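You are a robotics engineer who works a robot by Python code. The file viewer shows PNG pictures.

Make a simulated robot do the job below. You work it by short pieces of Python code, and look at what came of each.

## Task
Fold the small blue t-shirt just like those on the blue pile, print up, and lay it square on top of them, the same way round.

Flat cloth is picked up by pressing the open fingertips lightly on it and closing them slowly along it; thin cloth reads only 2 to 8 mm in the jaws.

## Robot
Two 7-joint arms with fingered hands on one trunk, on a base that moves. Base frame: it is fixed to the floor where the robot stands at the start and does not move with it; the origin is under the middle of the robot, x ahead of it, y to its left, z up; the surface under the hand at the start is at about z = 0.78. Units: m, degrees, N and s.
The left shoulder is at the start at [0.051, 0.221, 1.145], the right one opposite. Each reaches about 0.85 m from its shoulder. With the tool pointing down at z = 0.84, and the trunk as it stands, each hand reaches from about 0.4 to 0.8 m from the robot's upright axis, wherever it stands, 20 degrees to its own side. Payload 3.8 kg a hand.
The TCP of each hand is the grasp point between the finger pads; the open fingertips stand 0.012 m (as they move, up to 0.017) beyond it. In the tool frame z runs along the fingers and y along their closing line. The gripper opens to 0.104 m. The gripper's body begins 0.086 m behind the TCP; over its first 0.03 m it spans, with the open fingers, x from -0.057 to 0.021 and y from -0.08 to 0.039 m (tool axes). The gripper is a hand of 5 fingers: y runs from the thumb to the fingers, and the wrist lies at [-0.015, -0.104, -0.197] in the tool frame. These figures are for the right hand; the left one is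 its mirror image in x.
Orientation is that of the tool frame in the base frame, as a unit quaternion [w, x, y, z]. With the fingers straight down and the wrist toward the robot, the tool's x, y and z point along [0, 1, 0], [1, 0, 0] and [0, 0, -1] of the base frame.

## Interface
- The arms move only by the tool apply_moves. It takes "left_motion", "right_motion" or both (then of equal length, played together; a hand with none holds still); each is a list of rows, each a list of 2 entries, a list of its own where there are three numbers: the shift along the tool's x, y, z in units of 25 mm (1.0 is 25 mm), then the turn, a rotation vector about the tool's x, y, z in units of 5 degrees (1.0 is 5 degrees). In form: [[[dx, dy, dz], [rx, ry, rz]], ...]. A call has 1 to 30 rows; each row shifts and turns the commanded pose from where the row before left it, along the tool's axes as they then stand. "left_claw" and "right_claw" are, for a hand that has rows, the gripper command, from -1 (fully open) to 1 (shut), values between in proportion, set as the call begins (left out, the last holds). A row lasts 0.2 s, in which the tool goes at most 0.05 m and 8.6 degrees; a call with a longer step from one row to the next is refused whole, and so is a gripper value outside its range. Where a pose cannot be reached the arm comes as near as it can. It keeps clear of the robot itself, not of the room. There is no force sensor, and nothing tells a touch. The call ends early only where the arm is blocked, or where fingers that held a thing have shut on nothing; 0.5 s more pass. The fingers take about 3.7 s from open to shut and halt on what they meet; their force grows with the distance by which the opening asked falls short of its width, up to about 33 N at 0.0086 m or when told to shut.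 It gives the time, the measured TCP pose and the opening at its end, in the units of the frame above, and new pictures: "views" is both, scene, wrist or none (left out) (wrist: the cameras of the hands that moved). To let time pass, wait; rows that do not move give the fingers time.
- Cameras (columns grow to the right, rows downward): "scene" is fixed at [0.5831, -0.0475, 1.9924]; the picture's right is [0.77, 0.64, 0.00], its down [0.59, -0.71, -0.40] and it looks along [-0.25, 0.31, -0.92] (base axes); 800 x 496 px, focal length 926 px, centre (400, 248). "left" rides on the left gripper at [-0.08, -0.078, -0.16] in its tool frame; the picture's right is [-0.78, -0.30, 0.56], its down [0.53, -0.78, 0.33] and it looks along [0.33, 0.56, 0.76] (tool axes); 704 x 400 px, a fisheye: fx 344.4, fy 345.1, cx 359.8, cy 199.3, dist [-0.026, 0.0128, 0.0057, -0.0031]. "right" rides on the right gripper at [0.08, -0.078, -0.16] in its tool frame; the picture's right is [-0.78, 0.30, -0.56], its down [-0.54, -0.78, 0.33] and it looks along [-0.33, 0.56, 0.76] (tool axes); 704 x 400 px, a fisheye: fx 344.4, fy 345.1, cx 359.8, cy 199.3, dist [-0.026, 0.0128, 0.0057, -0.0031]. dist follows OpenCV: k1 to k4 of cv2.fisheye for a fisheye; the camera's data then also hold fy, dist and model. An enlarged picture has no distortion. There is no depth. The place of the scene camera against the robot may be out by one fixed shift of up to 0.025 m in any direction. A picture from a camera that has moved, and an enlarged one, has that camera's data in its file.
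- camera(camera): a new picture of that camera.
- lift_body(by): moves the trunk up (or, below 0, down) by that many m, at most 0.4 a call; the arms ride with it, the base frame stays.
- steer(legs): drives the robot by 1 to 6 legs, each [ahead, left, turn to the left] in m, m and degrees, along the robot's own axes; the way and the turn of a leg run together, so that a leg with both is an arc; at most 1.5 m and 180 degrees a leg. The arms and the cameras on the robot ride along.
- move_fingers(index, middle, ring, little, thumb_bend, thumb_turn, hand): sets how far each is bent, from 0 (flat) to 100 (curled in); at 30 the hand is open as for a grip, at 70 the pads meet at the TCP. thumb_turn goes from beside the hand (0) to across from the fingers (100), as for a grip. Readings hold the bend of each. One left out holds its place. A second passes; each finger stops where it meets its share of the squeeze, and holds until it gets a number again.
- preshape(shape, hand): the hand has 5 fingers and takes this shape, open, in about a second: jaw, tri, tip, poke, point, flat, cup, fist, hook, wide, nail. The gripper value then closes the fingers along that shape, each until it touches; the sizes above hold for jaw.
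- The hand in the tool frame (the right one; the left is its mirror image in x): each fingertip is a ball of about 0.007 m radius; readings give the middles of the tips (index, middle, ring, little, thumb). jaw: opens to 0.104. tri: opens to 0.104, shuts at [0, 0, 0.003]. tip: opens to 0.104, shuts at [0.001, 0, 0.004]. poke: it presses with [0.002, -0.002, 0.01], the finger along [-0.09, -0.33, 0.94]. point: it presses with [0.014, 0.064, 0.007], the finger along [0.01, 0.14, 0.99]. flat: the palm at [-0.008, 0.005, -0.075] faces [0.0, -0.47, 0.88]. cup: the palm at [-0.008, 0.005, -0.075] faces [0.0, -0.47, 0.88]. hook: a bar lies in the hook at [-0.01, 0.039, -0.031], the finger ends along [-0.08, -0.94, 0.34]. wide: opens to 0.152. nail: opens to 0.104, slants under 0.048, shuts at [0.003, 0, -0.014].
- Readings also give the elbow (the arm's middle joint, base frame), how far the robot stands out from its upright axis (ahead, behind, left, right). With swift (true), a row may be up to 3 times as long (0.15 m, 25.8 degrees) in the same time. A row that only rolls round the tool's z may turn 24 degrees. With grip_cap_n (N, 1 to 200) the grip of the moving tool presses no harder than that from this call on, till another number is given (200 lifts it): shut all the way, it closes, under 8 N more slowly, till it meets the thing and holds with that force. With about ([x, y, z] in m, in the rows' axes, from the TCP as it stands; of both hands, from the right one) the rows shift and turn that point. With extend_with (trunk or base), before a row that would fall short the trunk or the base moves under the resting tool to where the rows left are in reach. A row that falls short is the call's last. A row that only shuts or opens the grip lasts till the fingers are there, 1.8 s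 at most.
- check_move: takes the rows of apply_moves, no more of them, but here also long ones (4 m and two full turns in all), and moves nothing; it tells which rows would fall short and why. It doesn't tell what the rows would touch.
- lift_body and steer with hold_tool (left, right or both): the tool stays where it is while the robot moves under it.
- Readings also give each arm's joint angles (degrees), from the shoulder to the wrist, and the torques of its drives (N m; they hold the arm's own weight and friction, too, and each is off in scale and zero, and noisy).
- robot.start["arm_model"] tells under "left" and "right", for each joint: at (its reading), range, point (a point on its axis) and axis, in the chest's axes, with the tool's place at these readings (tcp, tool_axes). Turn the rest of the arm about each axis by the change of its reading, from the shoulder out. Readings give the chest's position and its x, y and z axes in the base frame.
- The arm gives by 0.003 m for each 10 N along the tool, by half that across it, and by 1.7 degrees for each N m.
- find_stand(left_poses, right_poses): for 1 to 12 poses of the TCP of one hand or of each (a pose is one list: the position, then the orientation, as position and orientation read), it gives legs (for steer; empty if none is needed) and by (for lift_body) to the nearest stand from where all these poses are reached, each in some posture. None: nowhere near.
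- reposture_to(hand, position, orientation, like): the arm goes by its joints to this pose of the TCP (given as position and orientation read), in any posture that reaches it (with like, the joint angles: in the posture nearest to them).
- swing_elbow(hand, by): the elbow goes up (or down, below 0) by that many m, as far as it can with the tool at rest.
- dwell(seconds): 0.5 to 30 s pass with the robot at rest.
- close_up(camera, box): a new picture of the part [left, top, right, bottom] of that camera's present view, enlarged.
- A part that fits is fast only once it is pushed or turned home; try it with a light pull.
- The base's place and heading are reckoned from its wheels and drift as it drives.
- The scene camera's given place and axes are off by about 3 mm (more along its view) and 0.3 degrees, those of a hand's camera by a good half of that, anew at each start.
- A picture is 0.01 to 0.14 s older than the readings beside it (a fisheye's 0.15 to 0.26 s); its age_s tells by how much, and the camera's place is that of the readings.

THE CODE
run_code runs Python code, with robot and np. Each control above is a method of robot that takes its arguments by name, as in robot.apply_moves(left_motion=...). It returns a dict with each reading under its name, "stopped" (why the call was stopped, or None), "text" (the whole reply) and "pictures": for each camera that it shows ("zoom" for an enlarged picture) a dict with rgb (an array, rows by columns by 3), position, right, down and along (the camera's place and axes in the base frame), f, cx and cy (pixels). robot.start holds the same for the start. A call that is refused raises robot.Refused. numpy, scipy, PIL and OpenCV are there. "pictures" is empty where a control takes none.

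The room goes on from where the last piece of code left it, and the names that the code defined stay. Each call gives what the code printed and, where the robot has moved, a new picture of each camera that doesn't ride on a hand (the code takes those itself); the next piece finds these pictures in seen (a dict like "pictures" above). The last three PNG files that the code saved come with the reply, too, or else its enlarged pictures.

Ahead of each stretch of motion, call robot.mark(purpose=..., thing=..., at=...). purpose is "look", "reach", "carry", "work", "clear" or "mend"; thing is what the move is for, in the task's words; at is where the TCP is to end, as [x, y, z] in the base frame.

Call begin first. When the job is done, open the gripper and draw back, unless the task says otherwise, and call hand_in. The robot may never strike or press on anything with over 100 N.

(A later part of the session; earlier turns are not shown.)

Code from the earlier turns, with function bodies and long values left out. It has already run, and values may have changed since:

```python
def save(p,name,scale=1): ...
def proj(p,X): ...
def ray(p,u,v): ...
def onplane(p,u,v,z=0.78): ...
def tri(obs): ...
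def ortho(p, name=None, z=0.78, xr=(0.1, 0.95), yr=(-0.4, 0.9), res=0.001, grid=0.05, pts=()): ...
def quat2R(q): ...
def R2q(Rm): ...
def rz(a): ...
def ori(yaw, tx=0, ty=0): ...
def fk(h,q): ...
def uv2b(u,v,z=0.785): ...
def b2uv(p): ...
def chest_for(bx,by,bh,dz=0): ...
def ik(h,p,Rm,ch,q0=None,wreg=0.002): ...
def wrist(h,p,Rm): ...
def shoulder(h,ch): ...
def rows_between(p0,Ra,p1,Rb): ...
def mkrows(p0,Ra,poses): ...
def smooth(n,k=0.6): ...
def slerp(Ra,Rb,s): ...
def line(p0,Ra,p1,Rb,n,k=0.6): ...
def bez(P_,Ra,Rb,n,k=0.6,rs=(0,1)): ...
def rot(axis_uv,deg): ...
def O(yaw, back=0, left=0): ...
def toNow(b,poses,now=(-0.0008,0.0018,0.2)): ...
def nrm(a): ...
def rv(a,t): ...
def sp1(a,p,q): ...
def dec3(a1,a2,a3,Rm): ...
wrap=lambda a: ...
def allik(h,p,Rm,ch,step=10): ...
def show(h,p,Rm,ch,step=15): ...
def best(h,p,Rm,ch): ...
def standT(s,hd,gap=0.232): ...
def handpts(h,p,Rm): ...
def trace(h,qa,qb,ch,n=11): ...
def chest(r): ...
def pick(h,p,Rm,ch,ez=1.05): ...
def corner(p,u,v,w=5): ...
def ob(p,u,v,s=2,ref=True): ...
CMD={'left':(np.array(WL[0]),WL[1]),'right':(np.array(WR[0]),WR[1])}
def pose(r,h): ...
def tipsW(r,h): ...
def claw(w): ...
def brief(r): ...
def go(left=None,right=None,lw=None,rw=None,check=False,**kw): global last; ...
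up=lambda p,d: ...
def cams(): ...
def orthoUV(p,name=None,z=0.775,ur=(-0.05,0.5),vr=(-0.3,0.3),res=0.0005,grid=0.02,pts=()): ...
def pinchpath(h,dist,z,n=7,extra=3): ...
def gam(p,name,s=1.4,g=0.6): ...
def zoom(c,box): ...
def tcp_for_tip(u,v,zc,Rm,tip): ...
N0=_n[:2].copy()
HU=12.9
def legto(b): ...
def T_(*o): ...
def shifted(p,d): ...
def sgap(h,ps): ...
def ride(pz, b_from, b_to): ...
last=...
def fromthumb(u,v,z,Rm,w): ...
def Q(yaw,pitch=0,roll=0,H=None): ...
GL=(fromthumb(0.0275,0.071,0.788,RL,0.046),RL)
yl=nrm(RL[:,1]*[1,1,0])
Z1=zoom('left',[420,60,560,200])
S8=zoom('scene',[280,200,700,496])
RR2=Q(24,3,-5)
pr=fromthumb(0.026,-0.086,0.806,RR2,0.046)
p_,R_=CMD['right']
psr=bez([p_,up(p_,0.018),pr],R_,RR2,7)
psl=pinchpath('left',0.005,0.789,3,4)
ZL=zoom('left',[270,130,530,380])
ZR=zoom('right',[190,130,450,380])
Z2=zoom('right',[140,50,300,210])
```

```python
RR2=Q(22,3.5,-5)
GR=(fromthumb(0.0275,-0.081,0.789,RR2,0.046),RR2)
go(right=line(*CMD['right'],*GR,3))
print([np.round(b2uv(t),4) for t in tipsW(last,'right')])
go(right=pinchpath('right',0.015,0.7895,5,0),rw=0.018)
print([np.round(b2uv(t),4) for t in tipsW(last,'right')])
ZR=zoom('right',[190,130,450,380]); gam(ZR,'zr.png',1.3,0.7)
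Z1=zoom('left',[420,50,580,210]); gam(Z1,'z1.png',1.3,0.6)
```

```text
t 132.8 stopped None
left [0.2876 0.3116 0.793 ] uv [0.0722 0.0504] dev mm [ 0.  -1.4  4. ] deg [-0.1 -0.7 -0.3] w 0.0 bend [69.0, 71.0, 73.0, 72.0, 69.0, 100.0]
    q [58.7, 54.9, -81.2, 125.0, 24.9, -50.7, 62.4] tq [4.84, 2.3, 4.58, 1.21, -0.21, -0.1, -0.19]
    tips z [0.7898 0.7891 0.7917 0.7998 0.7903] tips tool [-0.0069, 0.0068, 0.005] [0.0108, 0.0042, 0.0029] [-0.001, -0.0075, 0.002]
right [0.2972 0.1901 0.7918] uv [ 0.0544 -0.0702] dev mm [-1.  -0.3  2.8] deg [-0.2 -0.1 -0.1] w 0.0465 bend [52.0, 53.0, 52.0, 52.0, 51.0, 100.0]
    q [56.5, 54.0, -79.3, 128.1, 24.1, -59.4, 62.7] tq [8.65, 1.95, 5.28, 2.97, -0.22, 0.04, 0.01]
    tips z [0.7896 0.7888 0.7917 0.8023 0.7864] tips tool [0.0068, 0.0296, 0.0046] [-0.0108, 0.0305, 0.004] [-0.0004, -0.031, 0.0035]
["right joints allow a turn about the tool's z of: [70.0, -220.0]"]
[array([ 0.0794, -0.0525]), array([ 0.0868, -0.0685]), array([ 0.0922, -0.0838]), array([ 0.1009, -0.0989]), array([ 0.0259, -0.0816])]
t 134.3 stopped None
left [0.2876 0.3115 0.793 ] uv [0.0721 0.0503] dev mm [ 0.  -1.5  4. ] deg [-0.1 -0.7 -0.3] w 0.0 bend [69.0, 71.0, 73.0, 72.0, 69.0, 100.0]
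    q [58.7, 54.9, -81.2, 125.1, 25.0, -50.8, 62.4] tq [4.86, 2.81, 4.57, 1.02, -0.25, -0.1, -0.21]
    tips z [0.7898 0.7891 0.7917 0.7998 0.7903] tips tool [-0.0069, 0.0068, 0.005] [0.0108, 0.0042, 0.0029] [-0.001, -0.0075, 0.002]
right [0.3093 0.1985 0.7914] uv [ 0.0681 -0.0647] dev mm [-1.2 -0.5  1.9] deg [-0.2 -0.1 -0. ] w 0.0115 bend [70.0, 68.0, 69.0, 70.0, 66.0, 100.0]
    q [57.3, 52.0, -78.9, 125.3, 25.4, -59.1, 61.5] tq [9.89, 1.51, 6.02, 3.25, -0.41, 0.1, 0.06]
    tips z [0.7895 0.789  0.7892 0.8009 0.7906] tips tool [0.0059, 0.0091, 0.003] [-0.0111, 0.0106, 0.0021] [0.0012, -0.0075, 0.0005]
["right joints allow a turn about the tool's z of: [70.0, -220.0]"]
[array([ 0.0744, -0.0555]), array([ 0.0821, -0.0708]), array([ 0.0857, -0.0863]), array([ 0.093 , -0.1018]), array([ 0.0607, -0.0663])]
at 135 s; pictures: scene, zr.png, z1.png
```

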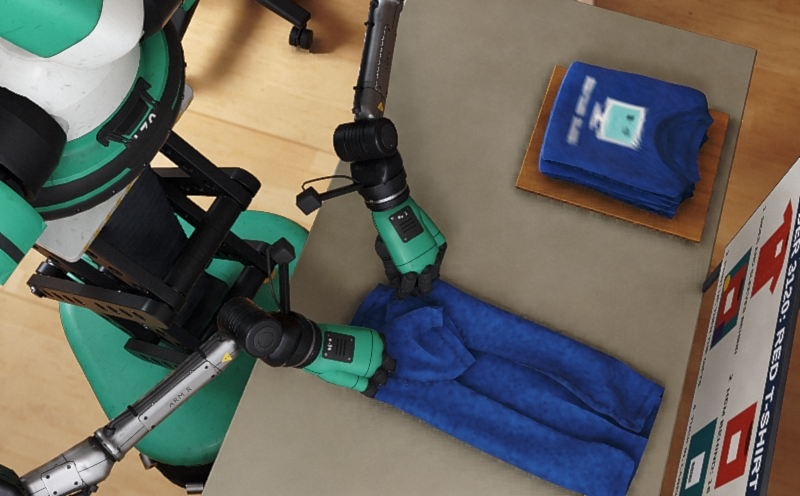

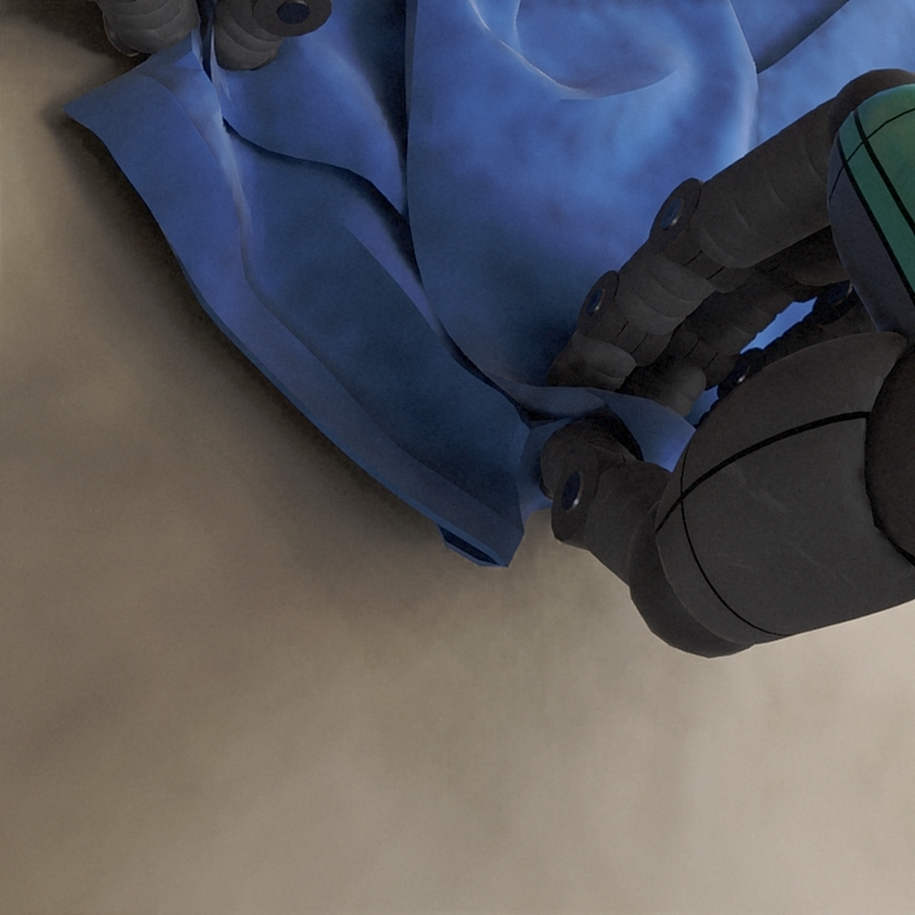

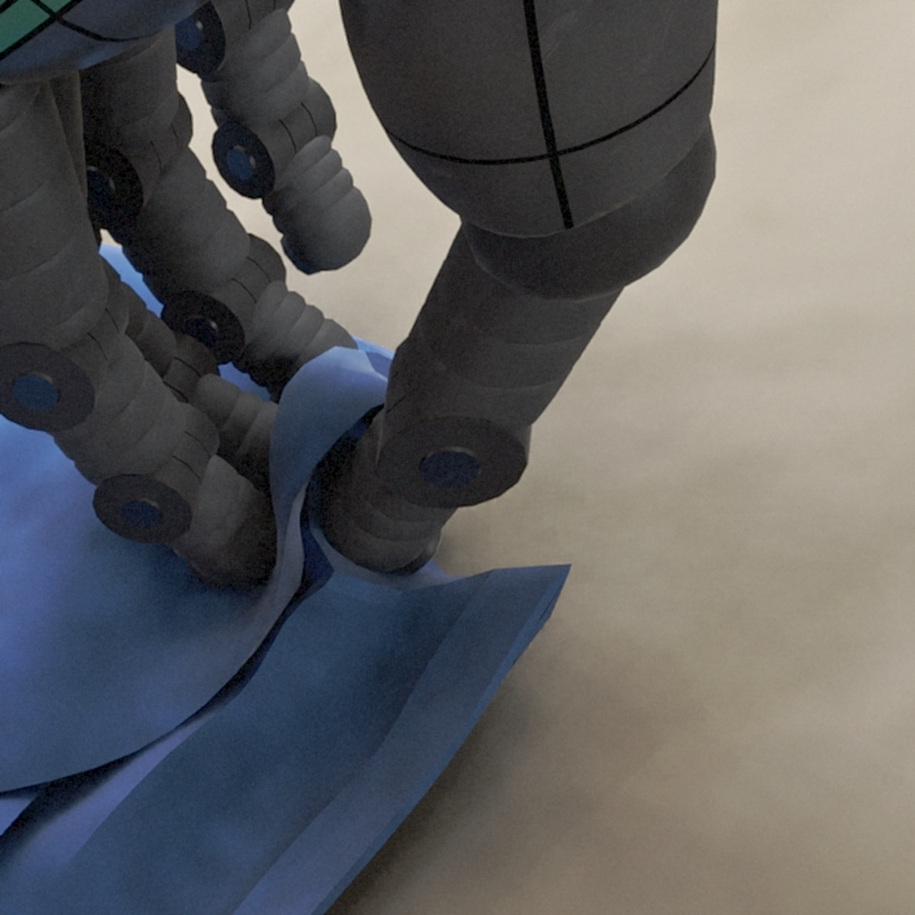

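```python
go(right=pinchpath('right',0.003,0.7895,2,3),rw=0.0)
PL0,PR0=CMD['left'][0].copy(),CMD['right'][0].copy()
uL,vL=b2uv(PL0); uR,vR=b2uv(PR0); print(uL,vL,uR,vR)
RL1=Q(-22,3,8); RR1=Q(22,3,-7)
robot.mark(purpose='work',thing='blue t-shirt, cross fold',at=list(map(float,uv2b(0.30,vL,0.81))))
psl=bez([PL0,up(PL0,0.025),uv2b(uL-0.02,vL+0.002,0.835)],CMD['left'][1],RL1,5)
psr=bez([PR0,up(PR0,0.025),uv2b(uR-0.02,vR-0.002,0.835)],CMD['right'][1],RR1,5)
go(left=psl,right=psr)
ZR=zoom('right',[130,60,450,380]); gam(ZR,'zr.png',1.3,0.7)
ZL=zoom('left',[270,60,590,380]); gam(ZL,'zl.png',1.3,0.7)
```

```text
t 136.2 stopped None
left [0.2876 0.3116 0.793 ] uv [0.0722 0.0504] dev mm [ 0.  -1.4  4. ] deg [-0.1 -0.7 -0.3] w 0.0 bend [69.0, 71.0, 73.0, 72.0, 69.0, 100.0]
    q [58.7, 54.9, -81.2, 125.1, 25.0, -50.8, 62.4] tq [4.98, 2.77, 4.41, 0.95, -0.27, -0.16, -0.22]
    tips z [0.7898 0.7891 0.7917 0.7998 0.7903] tips tool [-0.0069, 0.0068, 0.005] [0.0108, 0.0042, 0.0029] [-0.001, -0.0075, 0.002]
right [0.3115 0.2008 0.7921] uv [ 0.0707 -0.0629] dev mm [-1.5  0.1  2.6] deg [-0.  -0.2 -0. ] w 0.0003 bend [70.0, 70.0, 71.0, 72.0, 68.0, 100.0]
    q [57.5, 51.5, -78.8, 124.8, 25.6, -59.1, 61.4] tq [9.71, 1.65, 5.94, 2.94, -0.42, -0.13, -0.07]
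    tips z [0.7893 0.7889 0.79   0.8002 0.79  ] tips tool [0.0045, 0.0065, 0.0036] [-0.0131, 0.0062, 0.0025] [0.0009, -0.0084, 0.0017]
["right joints allow a turn about the tool's z of: [110.0, -220.0]"]
0.07247592177282622 0.05182650816511106 0.07216656573892116 -0.06337405106972976
t 137.7 stopped None
left [0.267  0.3102 0.8359] uv [0.0518 0.0537] dev mm [-0.6 -0.3  0.9] deg [-0.2  0.1 -0.3] w 0.0 bend [68.0, 71.0, 72.0, 72.0, 70.0, 100.0]
    q [63.8, 56.9, -79.5, 132.1, 33.6, -59.6, 63.2] tq [7.91, 1.94, 7.01, 2.04, -0.58, 0.49, -0.17]
    tips z [0.8326 0.832  0.8335 0.8424 0.833 ] tips tool [-0.0077, 0.0073, 0.0048] [0.0107, 0.0044, 0.0026] [-0.0011, -0.0073, 0.0027]
right [0.2932 0.1943 0.8359] uv [ 0.0514 -0.0652] dev mm [-0.8  0.   0.9] deg [-0.2 -0.2 -0.2] w 0.0 bend [68.0, 71.0, 72.0, 72.0, 69.0, 100.0]
    q [59.5, 55.2, -75.4, 132.4, 31.8, -63.2, 61.7] tq [10.58, 1.59, 6.93, 3.2, -0.61, 0.32, -0.01]
    tips z [0.8319 0.8315 0.8313 0.8431 0.8326] tips tool [0.0055, 0.006, 0.005] [-0.0128, 0.0053, 0.0032] [0.0011, -0.01, 0.0029]
["left joints allow a turn about the tool's z of: [220.0, -110.0]", "right joints allow a turn about the tool's z of: [110.0, -220.0]"]
at 138 s; pictures: scene, zr.png, zl.png
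```

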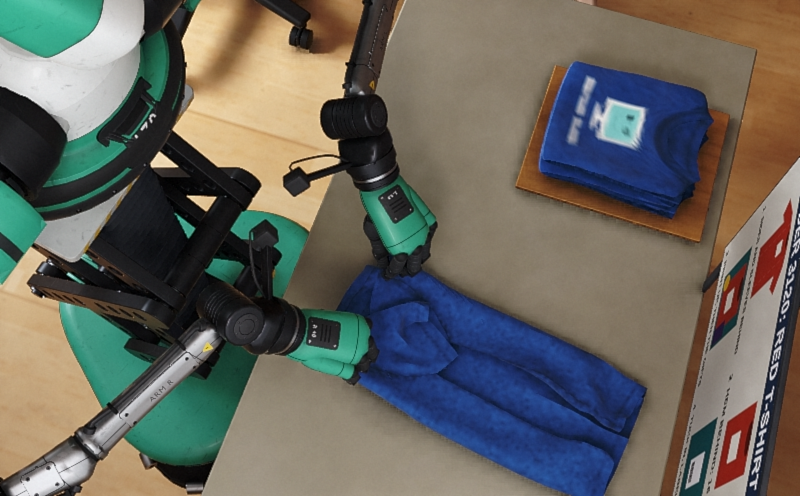

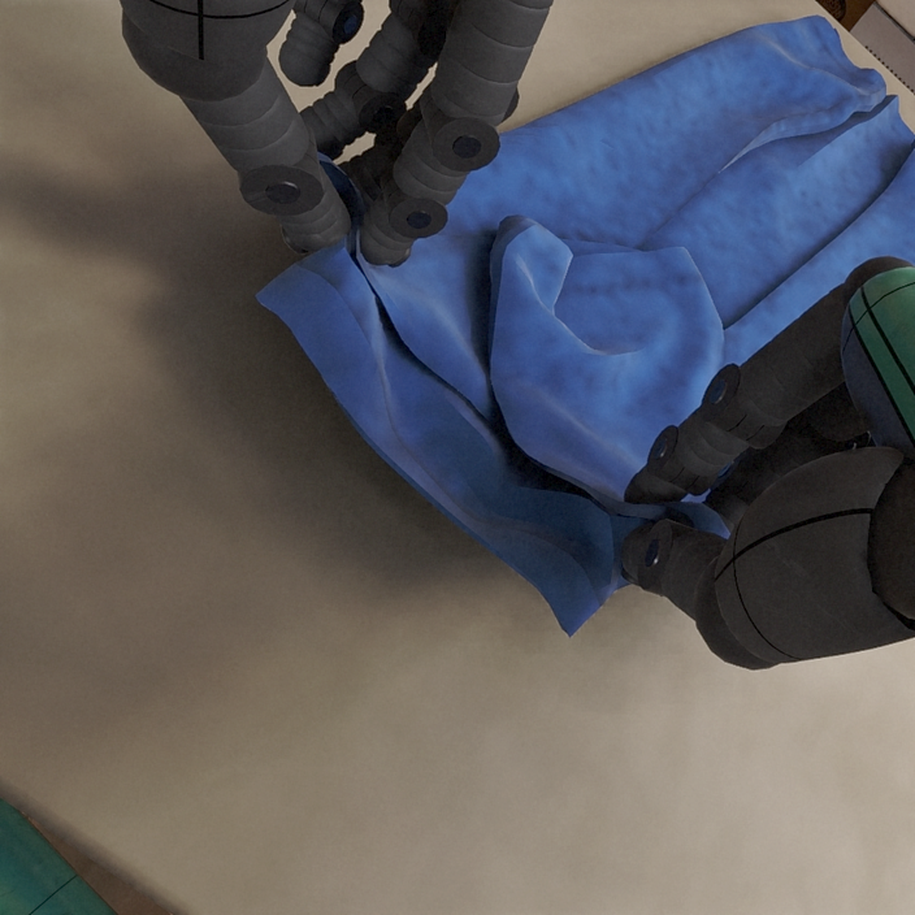

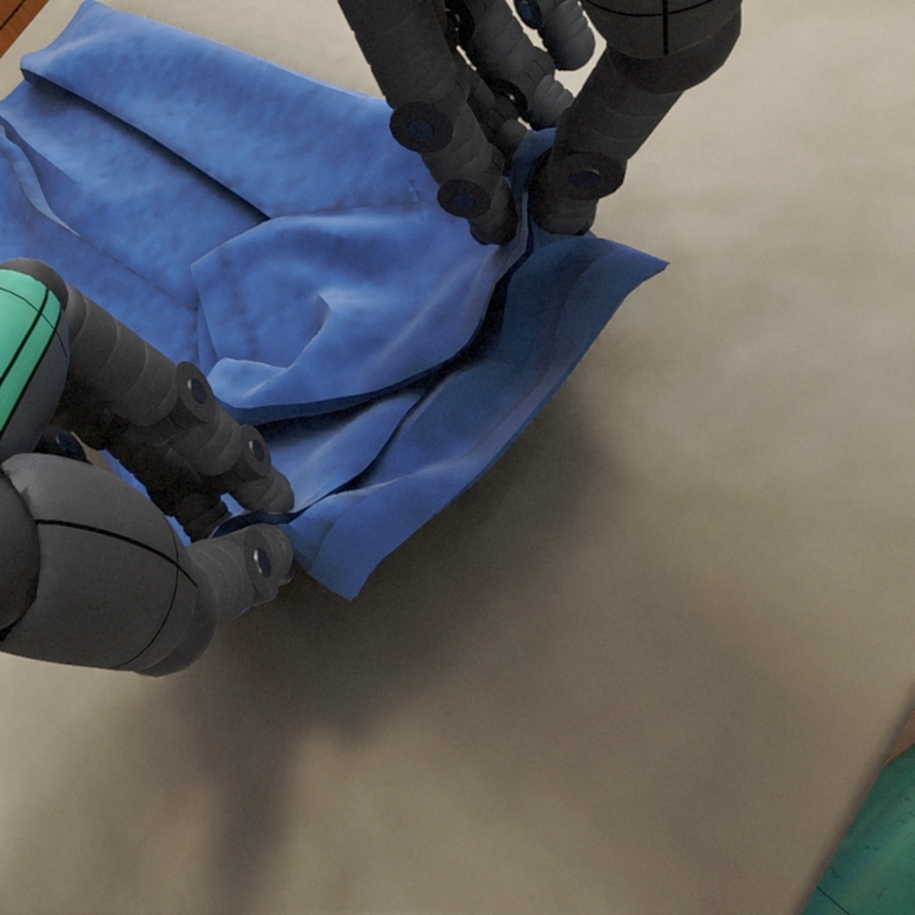

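```python
vL,vR=0.054,-0.0655
def pair(pts,n,Ra,Rb,k=0.6):
    l=bez([CMD['left'][0]]+[uv2b(u,vL,z) for u,z in pts],CMD['left'][1],Ra,n,k)
    r=bez([CMD['right'][0]]+[uv2b(u,vR,z) for u,z in pts],CMD['right'][1],Rb,n,k)
    return l,r
wp=[(0.035,0.843),(0.018,0.851),(0.002,0.859),(-0.010,0.868),(-0.014,0.879),(-0.006,0.892),(0.012,0.904),(0.035,0.914),(0.06,0.922),(0.085,0.928),(0.105,0.931),(0.12,0.932),(0.127,0.932)]
pit=np.interp(range(len(wp)),[0,3,6,12],[2,-3,-2,3])
psl=[(uv2b(u,vL,z),Q(-22,p,8)) for (u,z),p in zip(wp,pit)]; psr=[(uv2b(u,vR,z),Q(22,p,-7)) for (u,z),p in zip(wp,pit)]
go(left=psl,right=psr,check=True)
```

```text
left hand would fall short: row 5 (row 5: joint 4 at its end (1 is at the shoulder); short by 0.005 m and 0.0 degrees; another posture of the arm reaches the last pose; with extend_with the robot looks for a place from which the rows are in reach)
right hand would fall short: row 5 (row 5: joint 4 at its end (1 is at the shoulder); short by 0.004 m and 0.0 degrees; another posture of the arm reaches the last pose; with extend_with the robot looks for a place from which the rows are in reach)
at 138 s; pictures: scene
```

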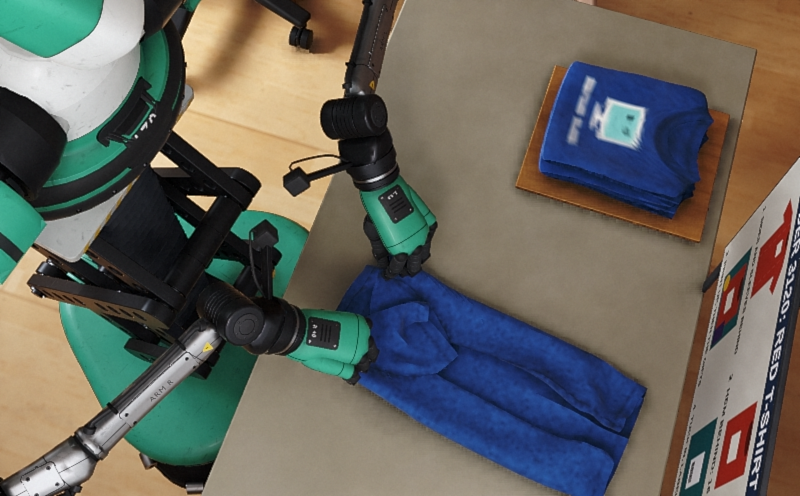

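```python
pit=np.interp(range(len(wp)),[0,3,5,12],[1,-8,-9,2])
psl=[(uv2b(u,vL,z),Q(-22,p,8)) for (u,z),p in zip(wp,pit)]; psr=[(uv2b(u,vR,z),Q(22,p,-7)) for (u,z),p in zip(wp,pit)]
a_={h+'_motion':mkrows(*CMD[h],ps) for h,ps in (('left',psl),('right',psr))}
t_=robot.check_move(**a_)['text']; print(t_[:300])
if 'every row is in reach' in t_:
    go(left=psl,right=psr)
    S8=zoom('scene',[280,200,700,496]); orthoUV(S8,'s.png',z=0.783,vr=(-0.2,0.15),res=0.0005)
    L,Rr=cams(); gam(L,'l.png',1.5,0.7); gam(Rr,'r.png',1.5,0.7)
```

```text
every row is in reach
left fingertips at the last pose, as now bent (base frame): [[0.345, 0.318, 0.929], [0.346, 0.336, 0.928], [0.345, 0.354, 0.93], [0.348, 0.37, 0.939], [0.332, 0.327, 0.93]]
right fingertips at the last pose, as now bent (base frame): [[0.368, 0.221, 0.929], [0.377, 0.202, 0.928
t 141.4 stopped None
left [0.3392 0.327  0.9324] uv [0.1259 0.0539] dev mm [-1.  -0.3  0.4] deg [-0.1  0.2 -0. ] w 0.0 bend [68.0, 71.0, 72.0, 72.0, 70.0, 100.0]
    q [75.6, 50.5, -69.6, 121.0, 55.7, -67.1, 50.7] tq [9.49, 1.54, 8.1, 1.02, -0.67, 0.7, -0.09]
    tips z [0.9287 0.9276 0.93   0.939  0.9297] tips tool [-0.006, 0.0069, 0.0048] [0.011, 0.0046, 0.0034] [-0.0011, -0.0073, 0.0027]
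right [0.3663 0.2114 0.9323] uv [ 0.1265 -0.0648] dev mm [-0.6  0.6  0.3] deg [-0.3 -0.1  0.1] w 0.0 bend [67.0, 71.0, 72.0, 72.0, 69.0, 100.0]
    q [72.7, 48.7, -66.4, 121.0, 53.5, -70.1, 49.5] tq [12.75, 1.11, 8.18, 2.37, -0.65, 0.48, 0.07]
    tips z [0.9291 0.9281 0.9278 0.9395 0.9289] tips tool [0.0059, 0.0069, 0.0042] [-0.0144, 0.0044, 0.0027] [0.0013, -0.0079, 0.0033]
["left joints allow a turn about the tool's z of: [200.0, -130.0]", "right joints allow a turn about the tool's z of: [130.0, -200.0]"]
at 142 s; pictures: scene, s.png, l.png, r.png
```

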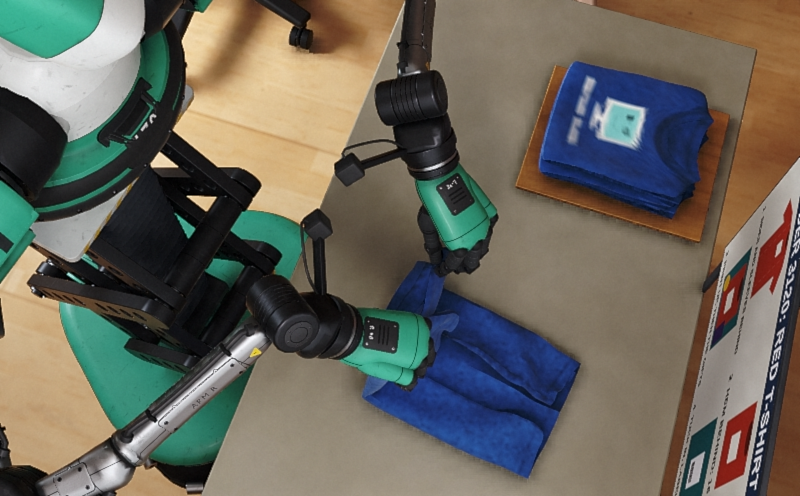

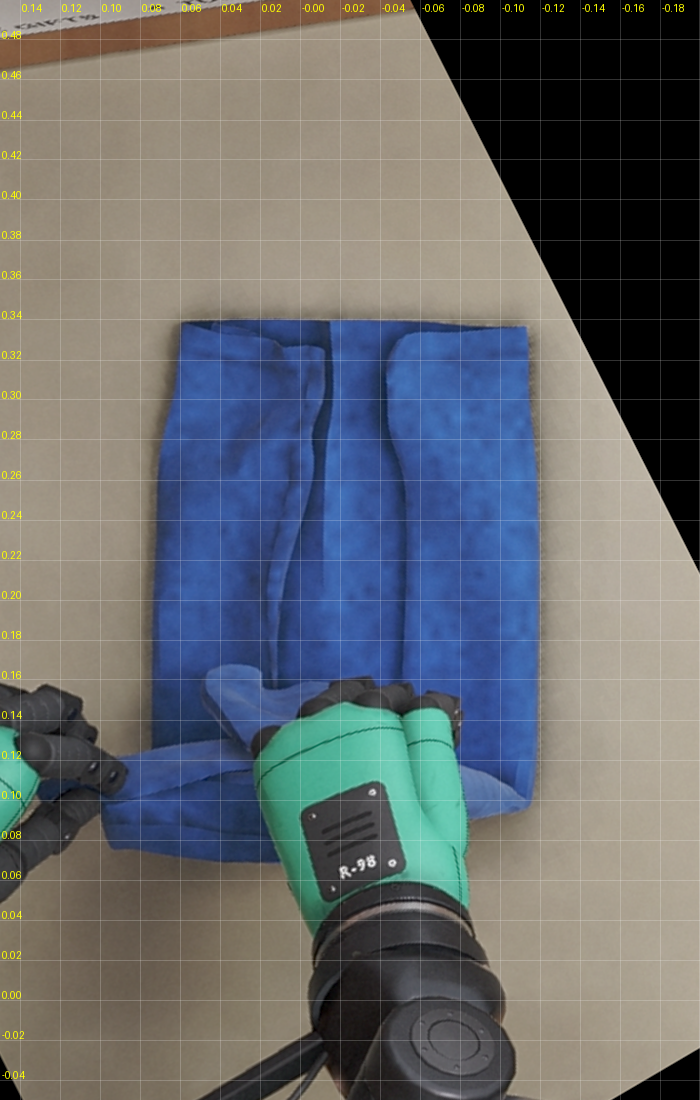

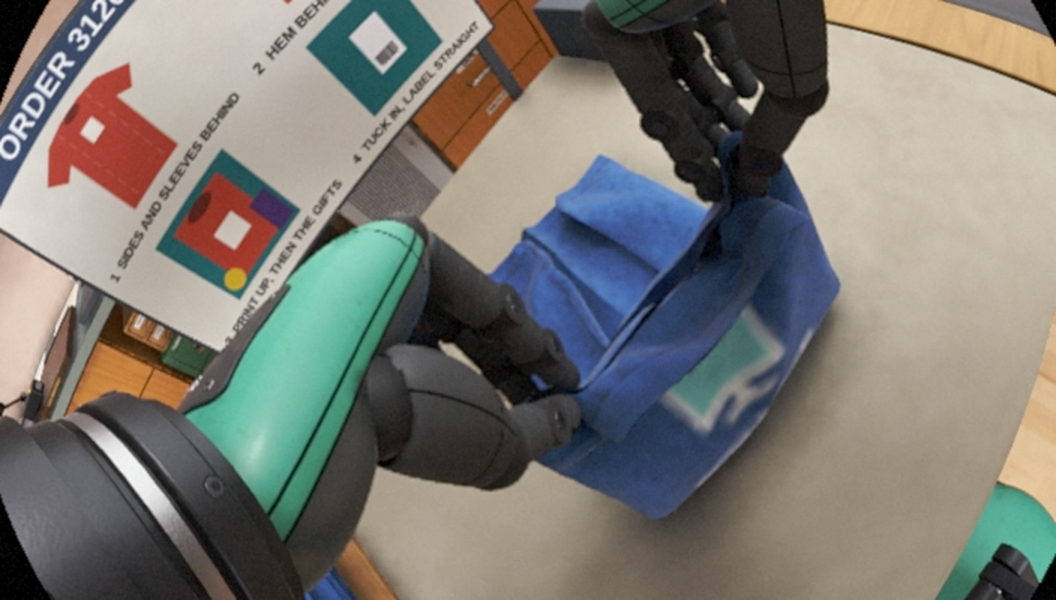

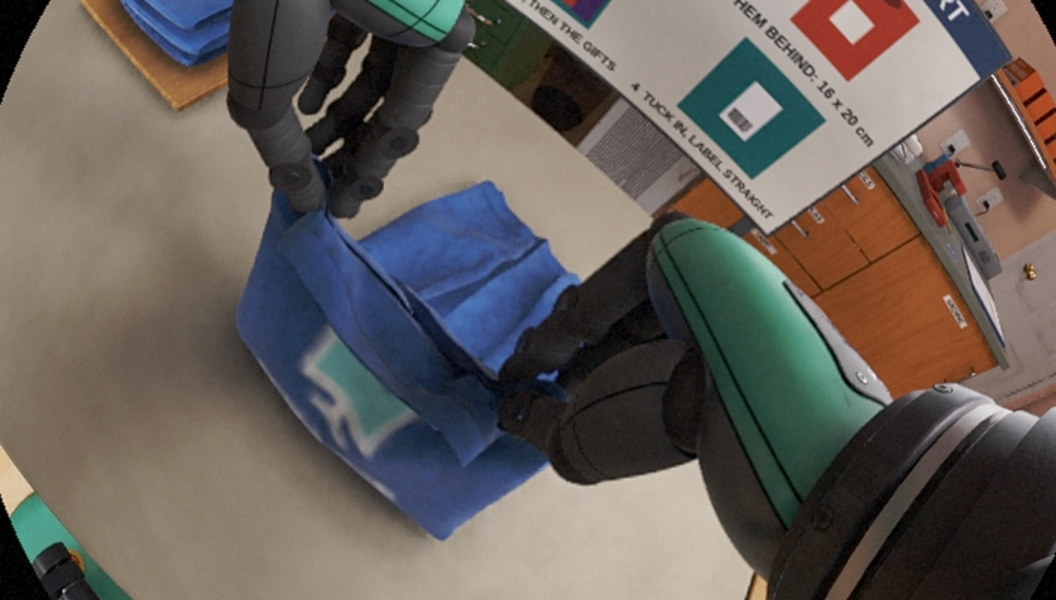

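```python
EL=(uv2b(0.277,0.039,0.815),Q(-22,2,6)); ER=(uv2b(0.265,-0.082,0.815),Q(22,2,-6))
psl=bez([CMD['left'][0],uv2b(0.20,0.044,0.925),uv2b(0.245,0.040,0.86),EL[0]],CMD['left'][1],EL[1],13)
psr=bez([CMD['right'][0],uv2b(0.193,-0.076,0.925),uv2b(0.235,-0.081,0.86),ER[0]],CMD['right'][1],ER[1],13)
a_={h+'_motion':mkrows(*CMD[h],ps) for h,ps in (('left',psl),('right',psr))}
t_=robot.check_move(**a_)['text']; print(t_[:300])
if 'every row is in reach' in t_:
    go(left=psl,right=psr)
    S8=zoom('scene',[280,200,700,496]); orthoUV(S8,'s.png',z=0.79,vr=(-0.2,0.15),ur=(0.0,0.42),res=0.0004)
    L,Rr=cams(); gam(L,'l.png',1.5,0.7); gam(Rr,'r.png',1.5,0.7)
```

```text
every row is in reach
left fingertips at the last pose, as now bent (base frame): [[0.495, 0.339, 0.812], [0.496, 0.356, 0.811], [0.494, 0.373, 0.814], [0.498, 0.388, 0.824], [0.482, 0.346, 0.813]]
right fingertips at the last pose, as now bent (base frame): [[0.507, 0.235, 0.812], [0.516, 0.217, 0.
t 145.4 stopped None
left [0.4892 0.3455 0.8162] uv [0.2762 0.0385] dev mm [-0.6 -0.7  1.2] deg [-0.4 -0.2 -0.1] w 0.0 bend [67.0, 71.0, 72.0, 72.0, 70.0, 100.0]
    q [73.4, 28.7, -75.9, 76.7, 54.9, -48.8, 31.6] tq [13.89, 0.74, 7.82, 1.83, -0.49, 0.77, -0.09]
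    tips z [0.8126 0.8118 0.8146 0.8241 0.8134] tips tool [-0.0051, 0.007, 0.0045] [0.011, 0.0046, 0.0034] [0.0, -0.0065, 0.0026]
right [0.504  0.225  0.8157] uv [ 0.2638 -0.0823] dev mm [-1.1 -0.6  0.7] deg [ 0.1 -0.1 -0. ] w 0.0 bend [67.0, 71.0, 72.0, 72.0, 69.0, 100.0]
    q [69.1, 33.8, -70.8, 82.1, 53.7, -50.7, 29.2] tq [16.55, 0.35, 8.08, 3.23, -0.43, 0.63, 0.08]
    tips z [0.8124 0.8117 0.8115 0.8234 0.8123] tips tool [0.0059, 0.0069, 0.0042] [-0.0144, 0.0044, 0.0027] [0.0013, -0.0079, 0.0033]
["left joints allow a turn about the tool's z of: [60.0, -100.0]", "right joints allow a turn about the tool's z of: [110.0, -70.0]"]
at 146 s; pictures: scene, s.png, l.png, r.png
```

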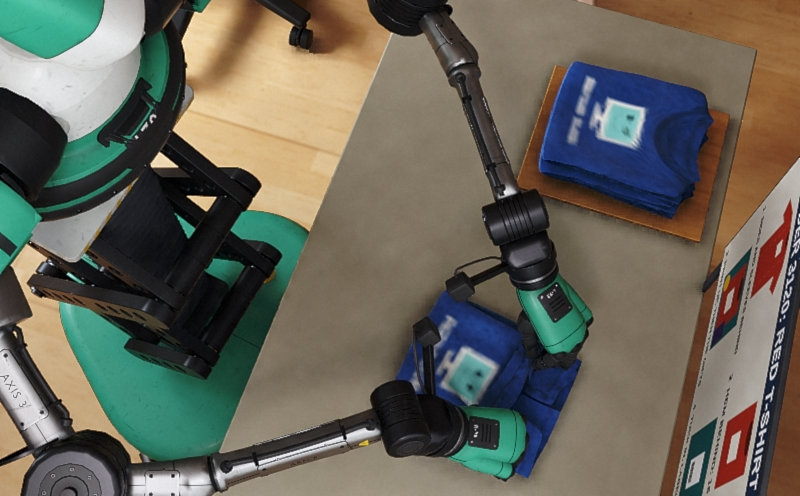

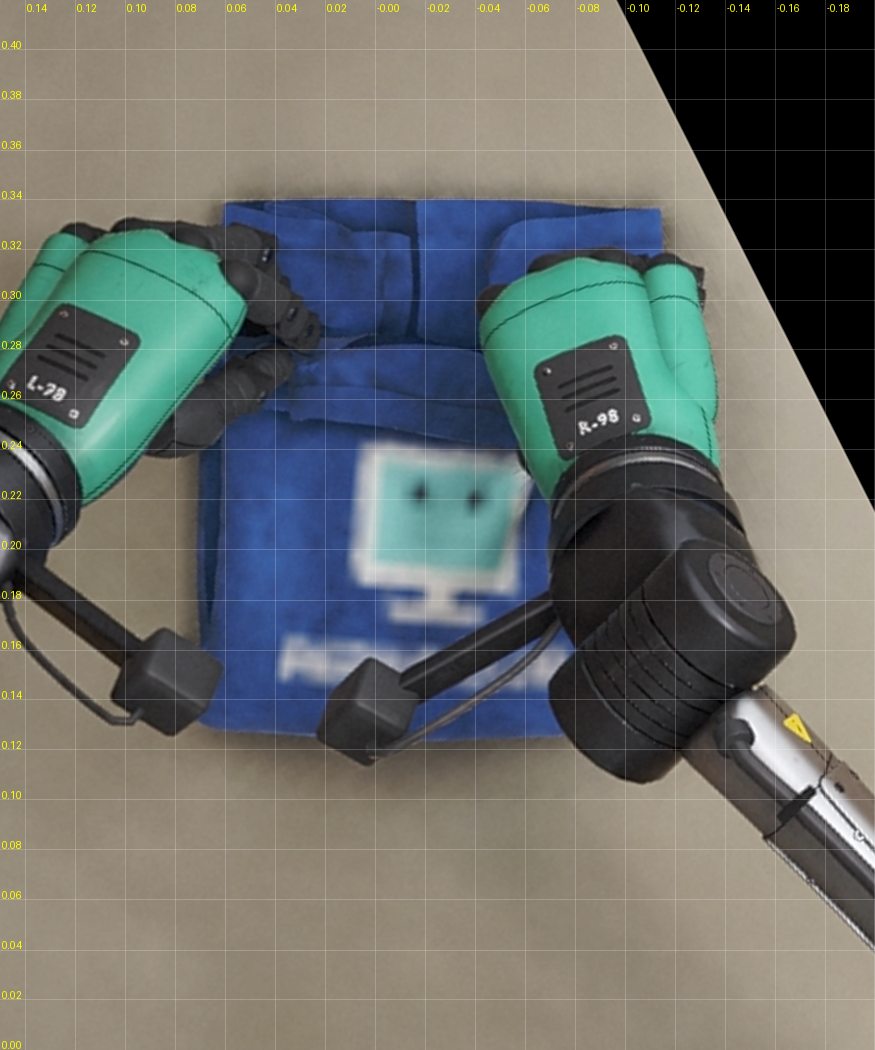

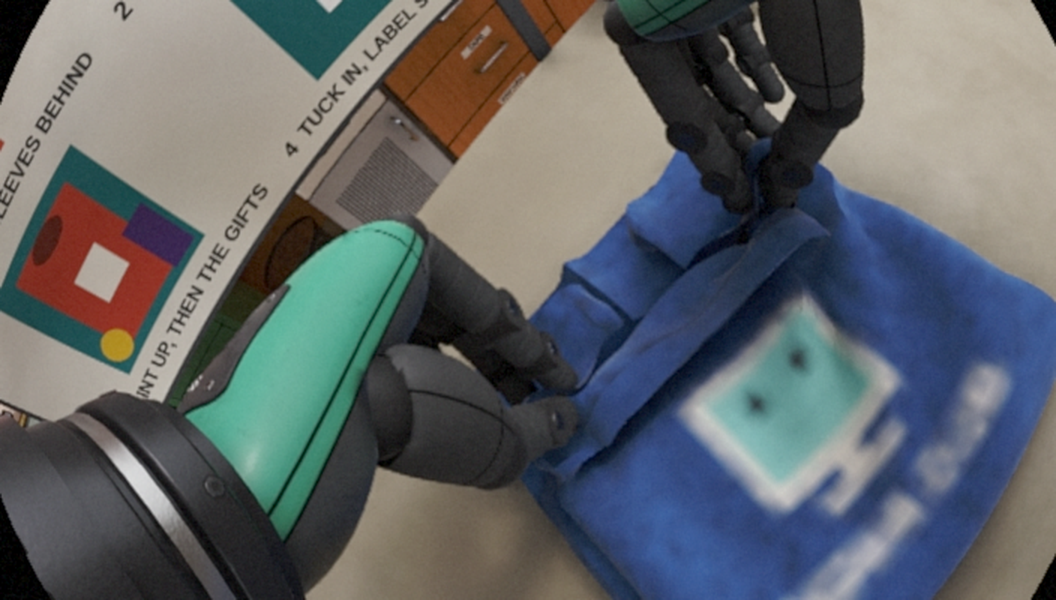

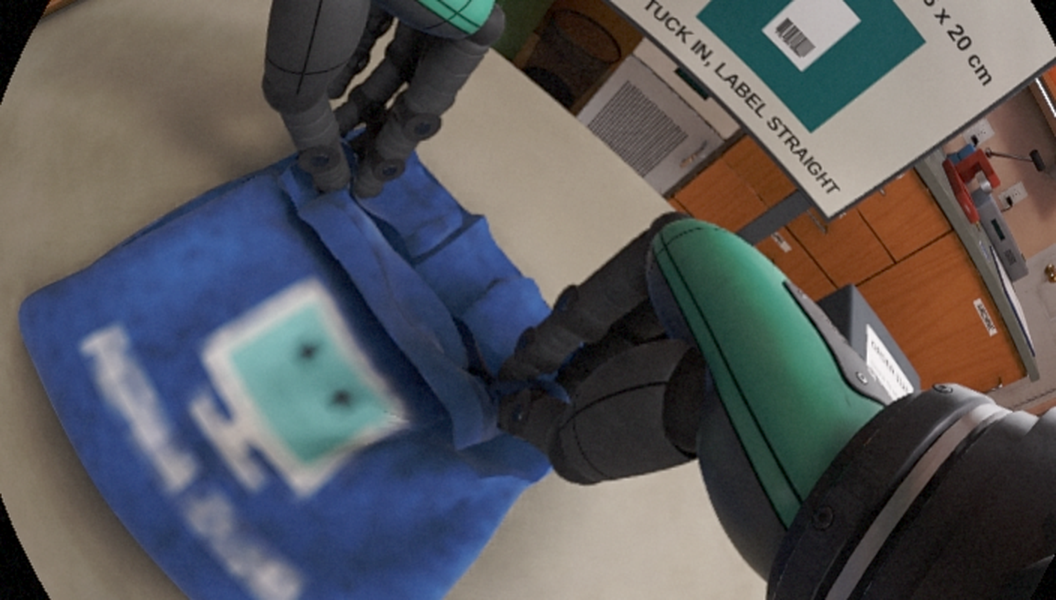

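```python
def orthoH(p,name,c,H,z,ur,vr,res=0.0004,grid=0.02,pts=()):
    global N0,HU
    n_,h_=N0,HU
    N0,HU=np.array(c[:2]),H
    try: I=orthoUV(p,name,z=z,ur=ur,vr=vr,res=res,grid=grid,pts=pts)
    finally: N0,HU=n_,h_
    return I
PC=np.array([0.30,0.659]); PH=20.7
ZP2=zoom('scene',[500,30,750,260])
orthoH(ZP2,'p.png',PC,PH,0.833,(-0.04,0.28),(-0.14,0.14),0.0003)
Z2=zoom('left',[320,60,704,400]); gam(Z2,'z2.png',1.3,0.65)
Z3=zoom('right',[0,60,400,400]); gam(Z3,'z3.png',1.3,0.65)
```

```text
at 146 s; pictures: p.png, z2.png, z3.png
```

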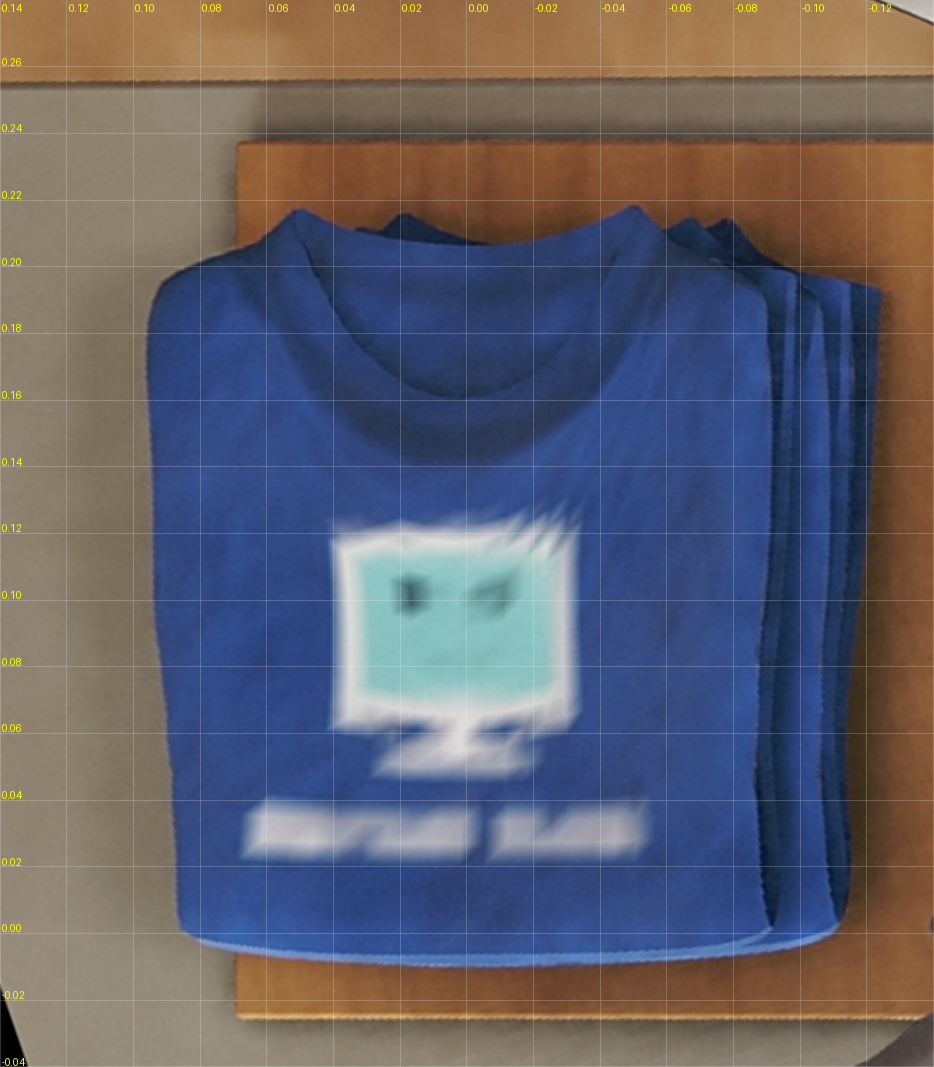

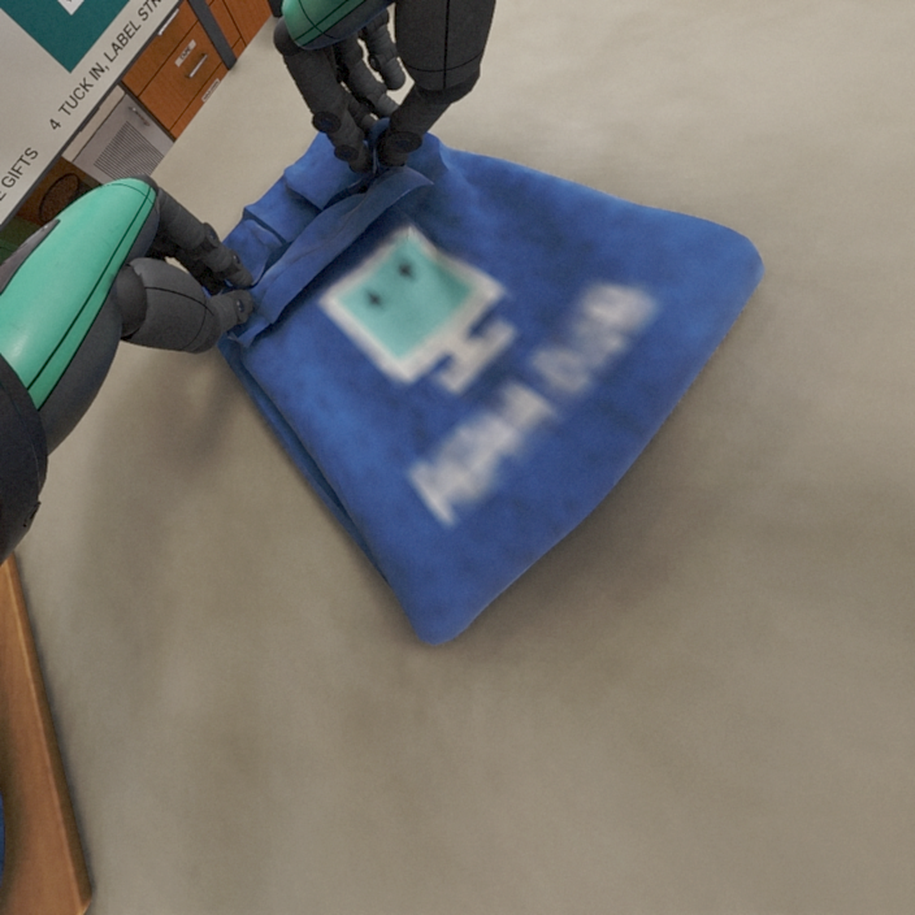

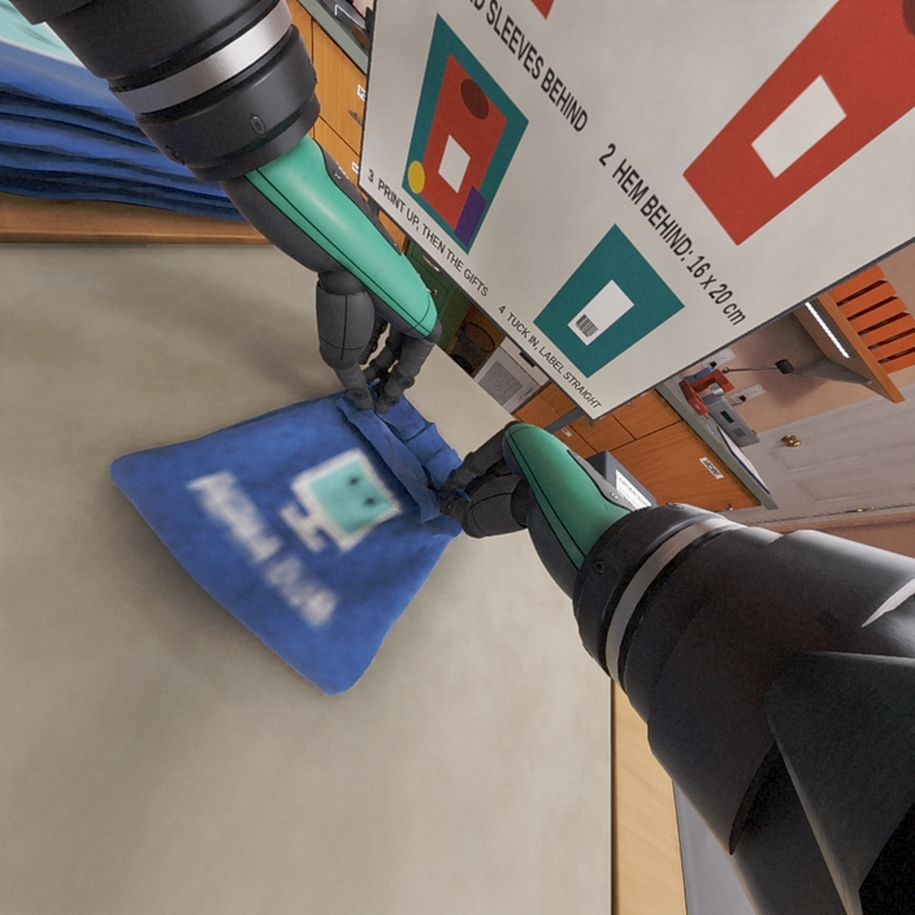

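```python
EL=(uv2b(0.286,0.042,0.813),Q(-20,0,6)); ER=(uv2b(0.280,-0.081,0.813),Q(20,0,-6))
go(left=line(*CMD['left'],*EL,3),right=line(*CMD['right'],*ER,3))
EL2=(uv2b(0.301,0.039,0.813),EL[1]); ER2=(uv2b(0.295,-0.078,0.813),ER[1])
go(left=line(*EL,*EL2,5,0.2),right=line(*ER,*ER2,5,0.2),lw=0.022,rw=0.022)
S8=zoom('scene',[280,200,700,496]); orthoUV(S8,'s.png',z=0.79,vr=(-0.2,0.15),ur=(0.08,0.42),res=0.0004)
ZR=zoom('right',[130,60,450,380]); gam(ZR,'zr.png',1.3,0.65)
ZL=zoom('left',[270,60,590,380]); gam(ZL,'zl.png',1.3,0.65)
```

```text
t 147.0 stopped None
left [0.4976 0.3507 0.8137] uv [0.2856 0.0417] dev mm [-0.3 -0.4  0.7] deg [-0.  -0.   0.1] w 0.0 bend [67.0, 71.0, 72.0, 72.0, 70.0, 100.0]
    q [74.3, 26.2, -75.7, 72.2, 56.1, -50.8, 31.0] tq [13.96, 0.64, 7.67, 1.69, -0.42, 0.7, -0.16]
    tips z [0.8098 0.8092 0.8123 0.8218 0.8111] tips tool [-0.0051, 0.007, 0.0045] [0.011, 0.0046, 0.0034] [0.0, -0.0065, 0.0026]
right [0.5186 0.229  0.8138] uv [ 0.2789 -0.0817] dev mm [-0.9 -0.9  0.8] deg [-0.1 -0.4  0. ] w 0.0 bend [67.0, 71.0, 72.0, 72.0, 69.0, 100.0]
    q [70.5, 30.3, -70.7, 76.4, 54.7, -52.2, 28.1] tq [16.22, 0.64, 8.1, 2.94, -0.35, 0.52, 0.07]
    tips z [0.8102 0.8097 0.8097 0.8217 0.8106] tips tool [0.0059, 0.0069, 0.0042] [-0.0144, 0.0044, 0.0027] [0.0013, -0.0079, 0.0033]
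["left joints allow a turn about the tool's z of: [60.0, -90.0]", "right joints allow a turn about the tool's z of: [100.0, -60.0]"]
t 148.6 stopped None
left [0.5125 0.3521 0.8137] uv [0.3004 0.0397] dev mm [-0.7  0.5  0.7] deg [-0.  -0.   0.1] w 0.0232 bend [61.0, 62.0, 62.0, 61.0, 61.0, 100.0]
    q [75.0, 23.3, -75.2, 66.6, 57.8, -50.0, 27.7] tq [15.52, -0.68, 7.66, 1.62, -0.27, 0.64, -0.11]
    tips z [0.8103 0.8084 0.8113 0.8207 0.8105] tips tool [-0.0062, 0.0178, 0.0041] [0.0113, 0.018, 0.0042] [-0.0001, -0.0186, 0.0032]
right [0.5332 0.2354 0.8138] uv [ 0.2946 -0.0787] dev mm [-0.3 -0.8  0.8] deg [-0.1 -0.4  0. ] w 0.0229 bend [61.0, 61.0, 62.0, 62.0, 61.0, 100.0]
    q [72.4, 27.6, -72.1, 70.8, 57.0, -50.7, 25.8] tq [17.66, 0.3, 7.47, 3.51, -0.27, 0.62, 0.08]
    tips z [0.8105 0.8088 0.8107 0.8213 0.8106] tips tool [0.0061, 0.0177, 0.004] [-0.0108, 0.0181, 0.004] [-0.0004, -0.0191, 0.0031]
["left joints allow a turn about the tool's z of: [50.0, -80.0]", "right joints allow a turn about the tool's z of: [90.0, -50.0]"]
at 149 s; pictures: scene, s.png, zr.png, zl.png
```

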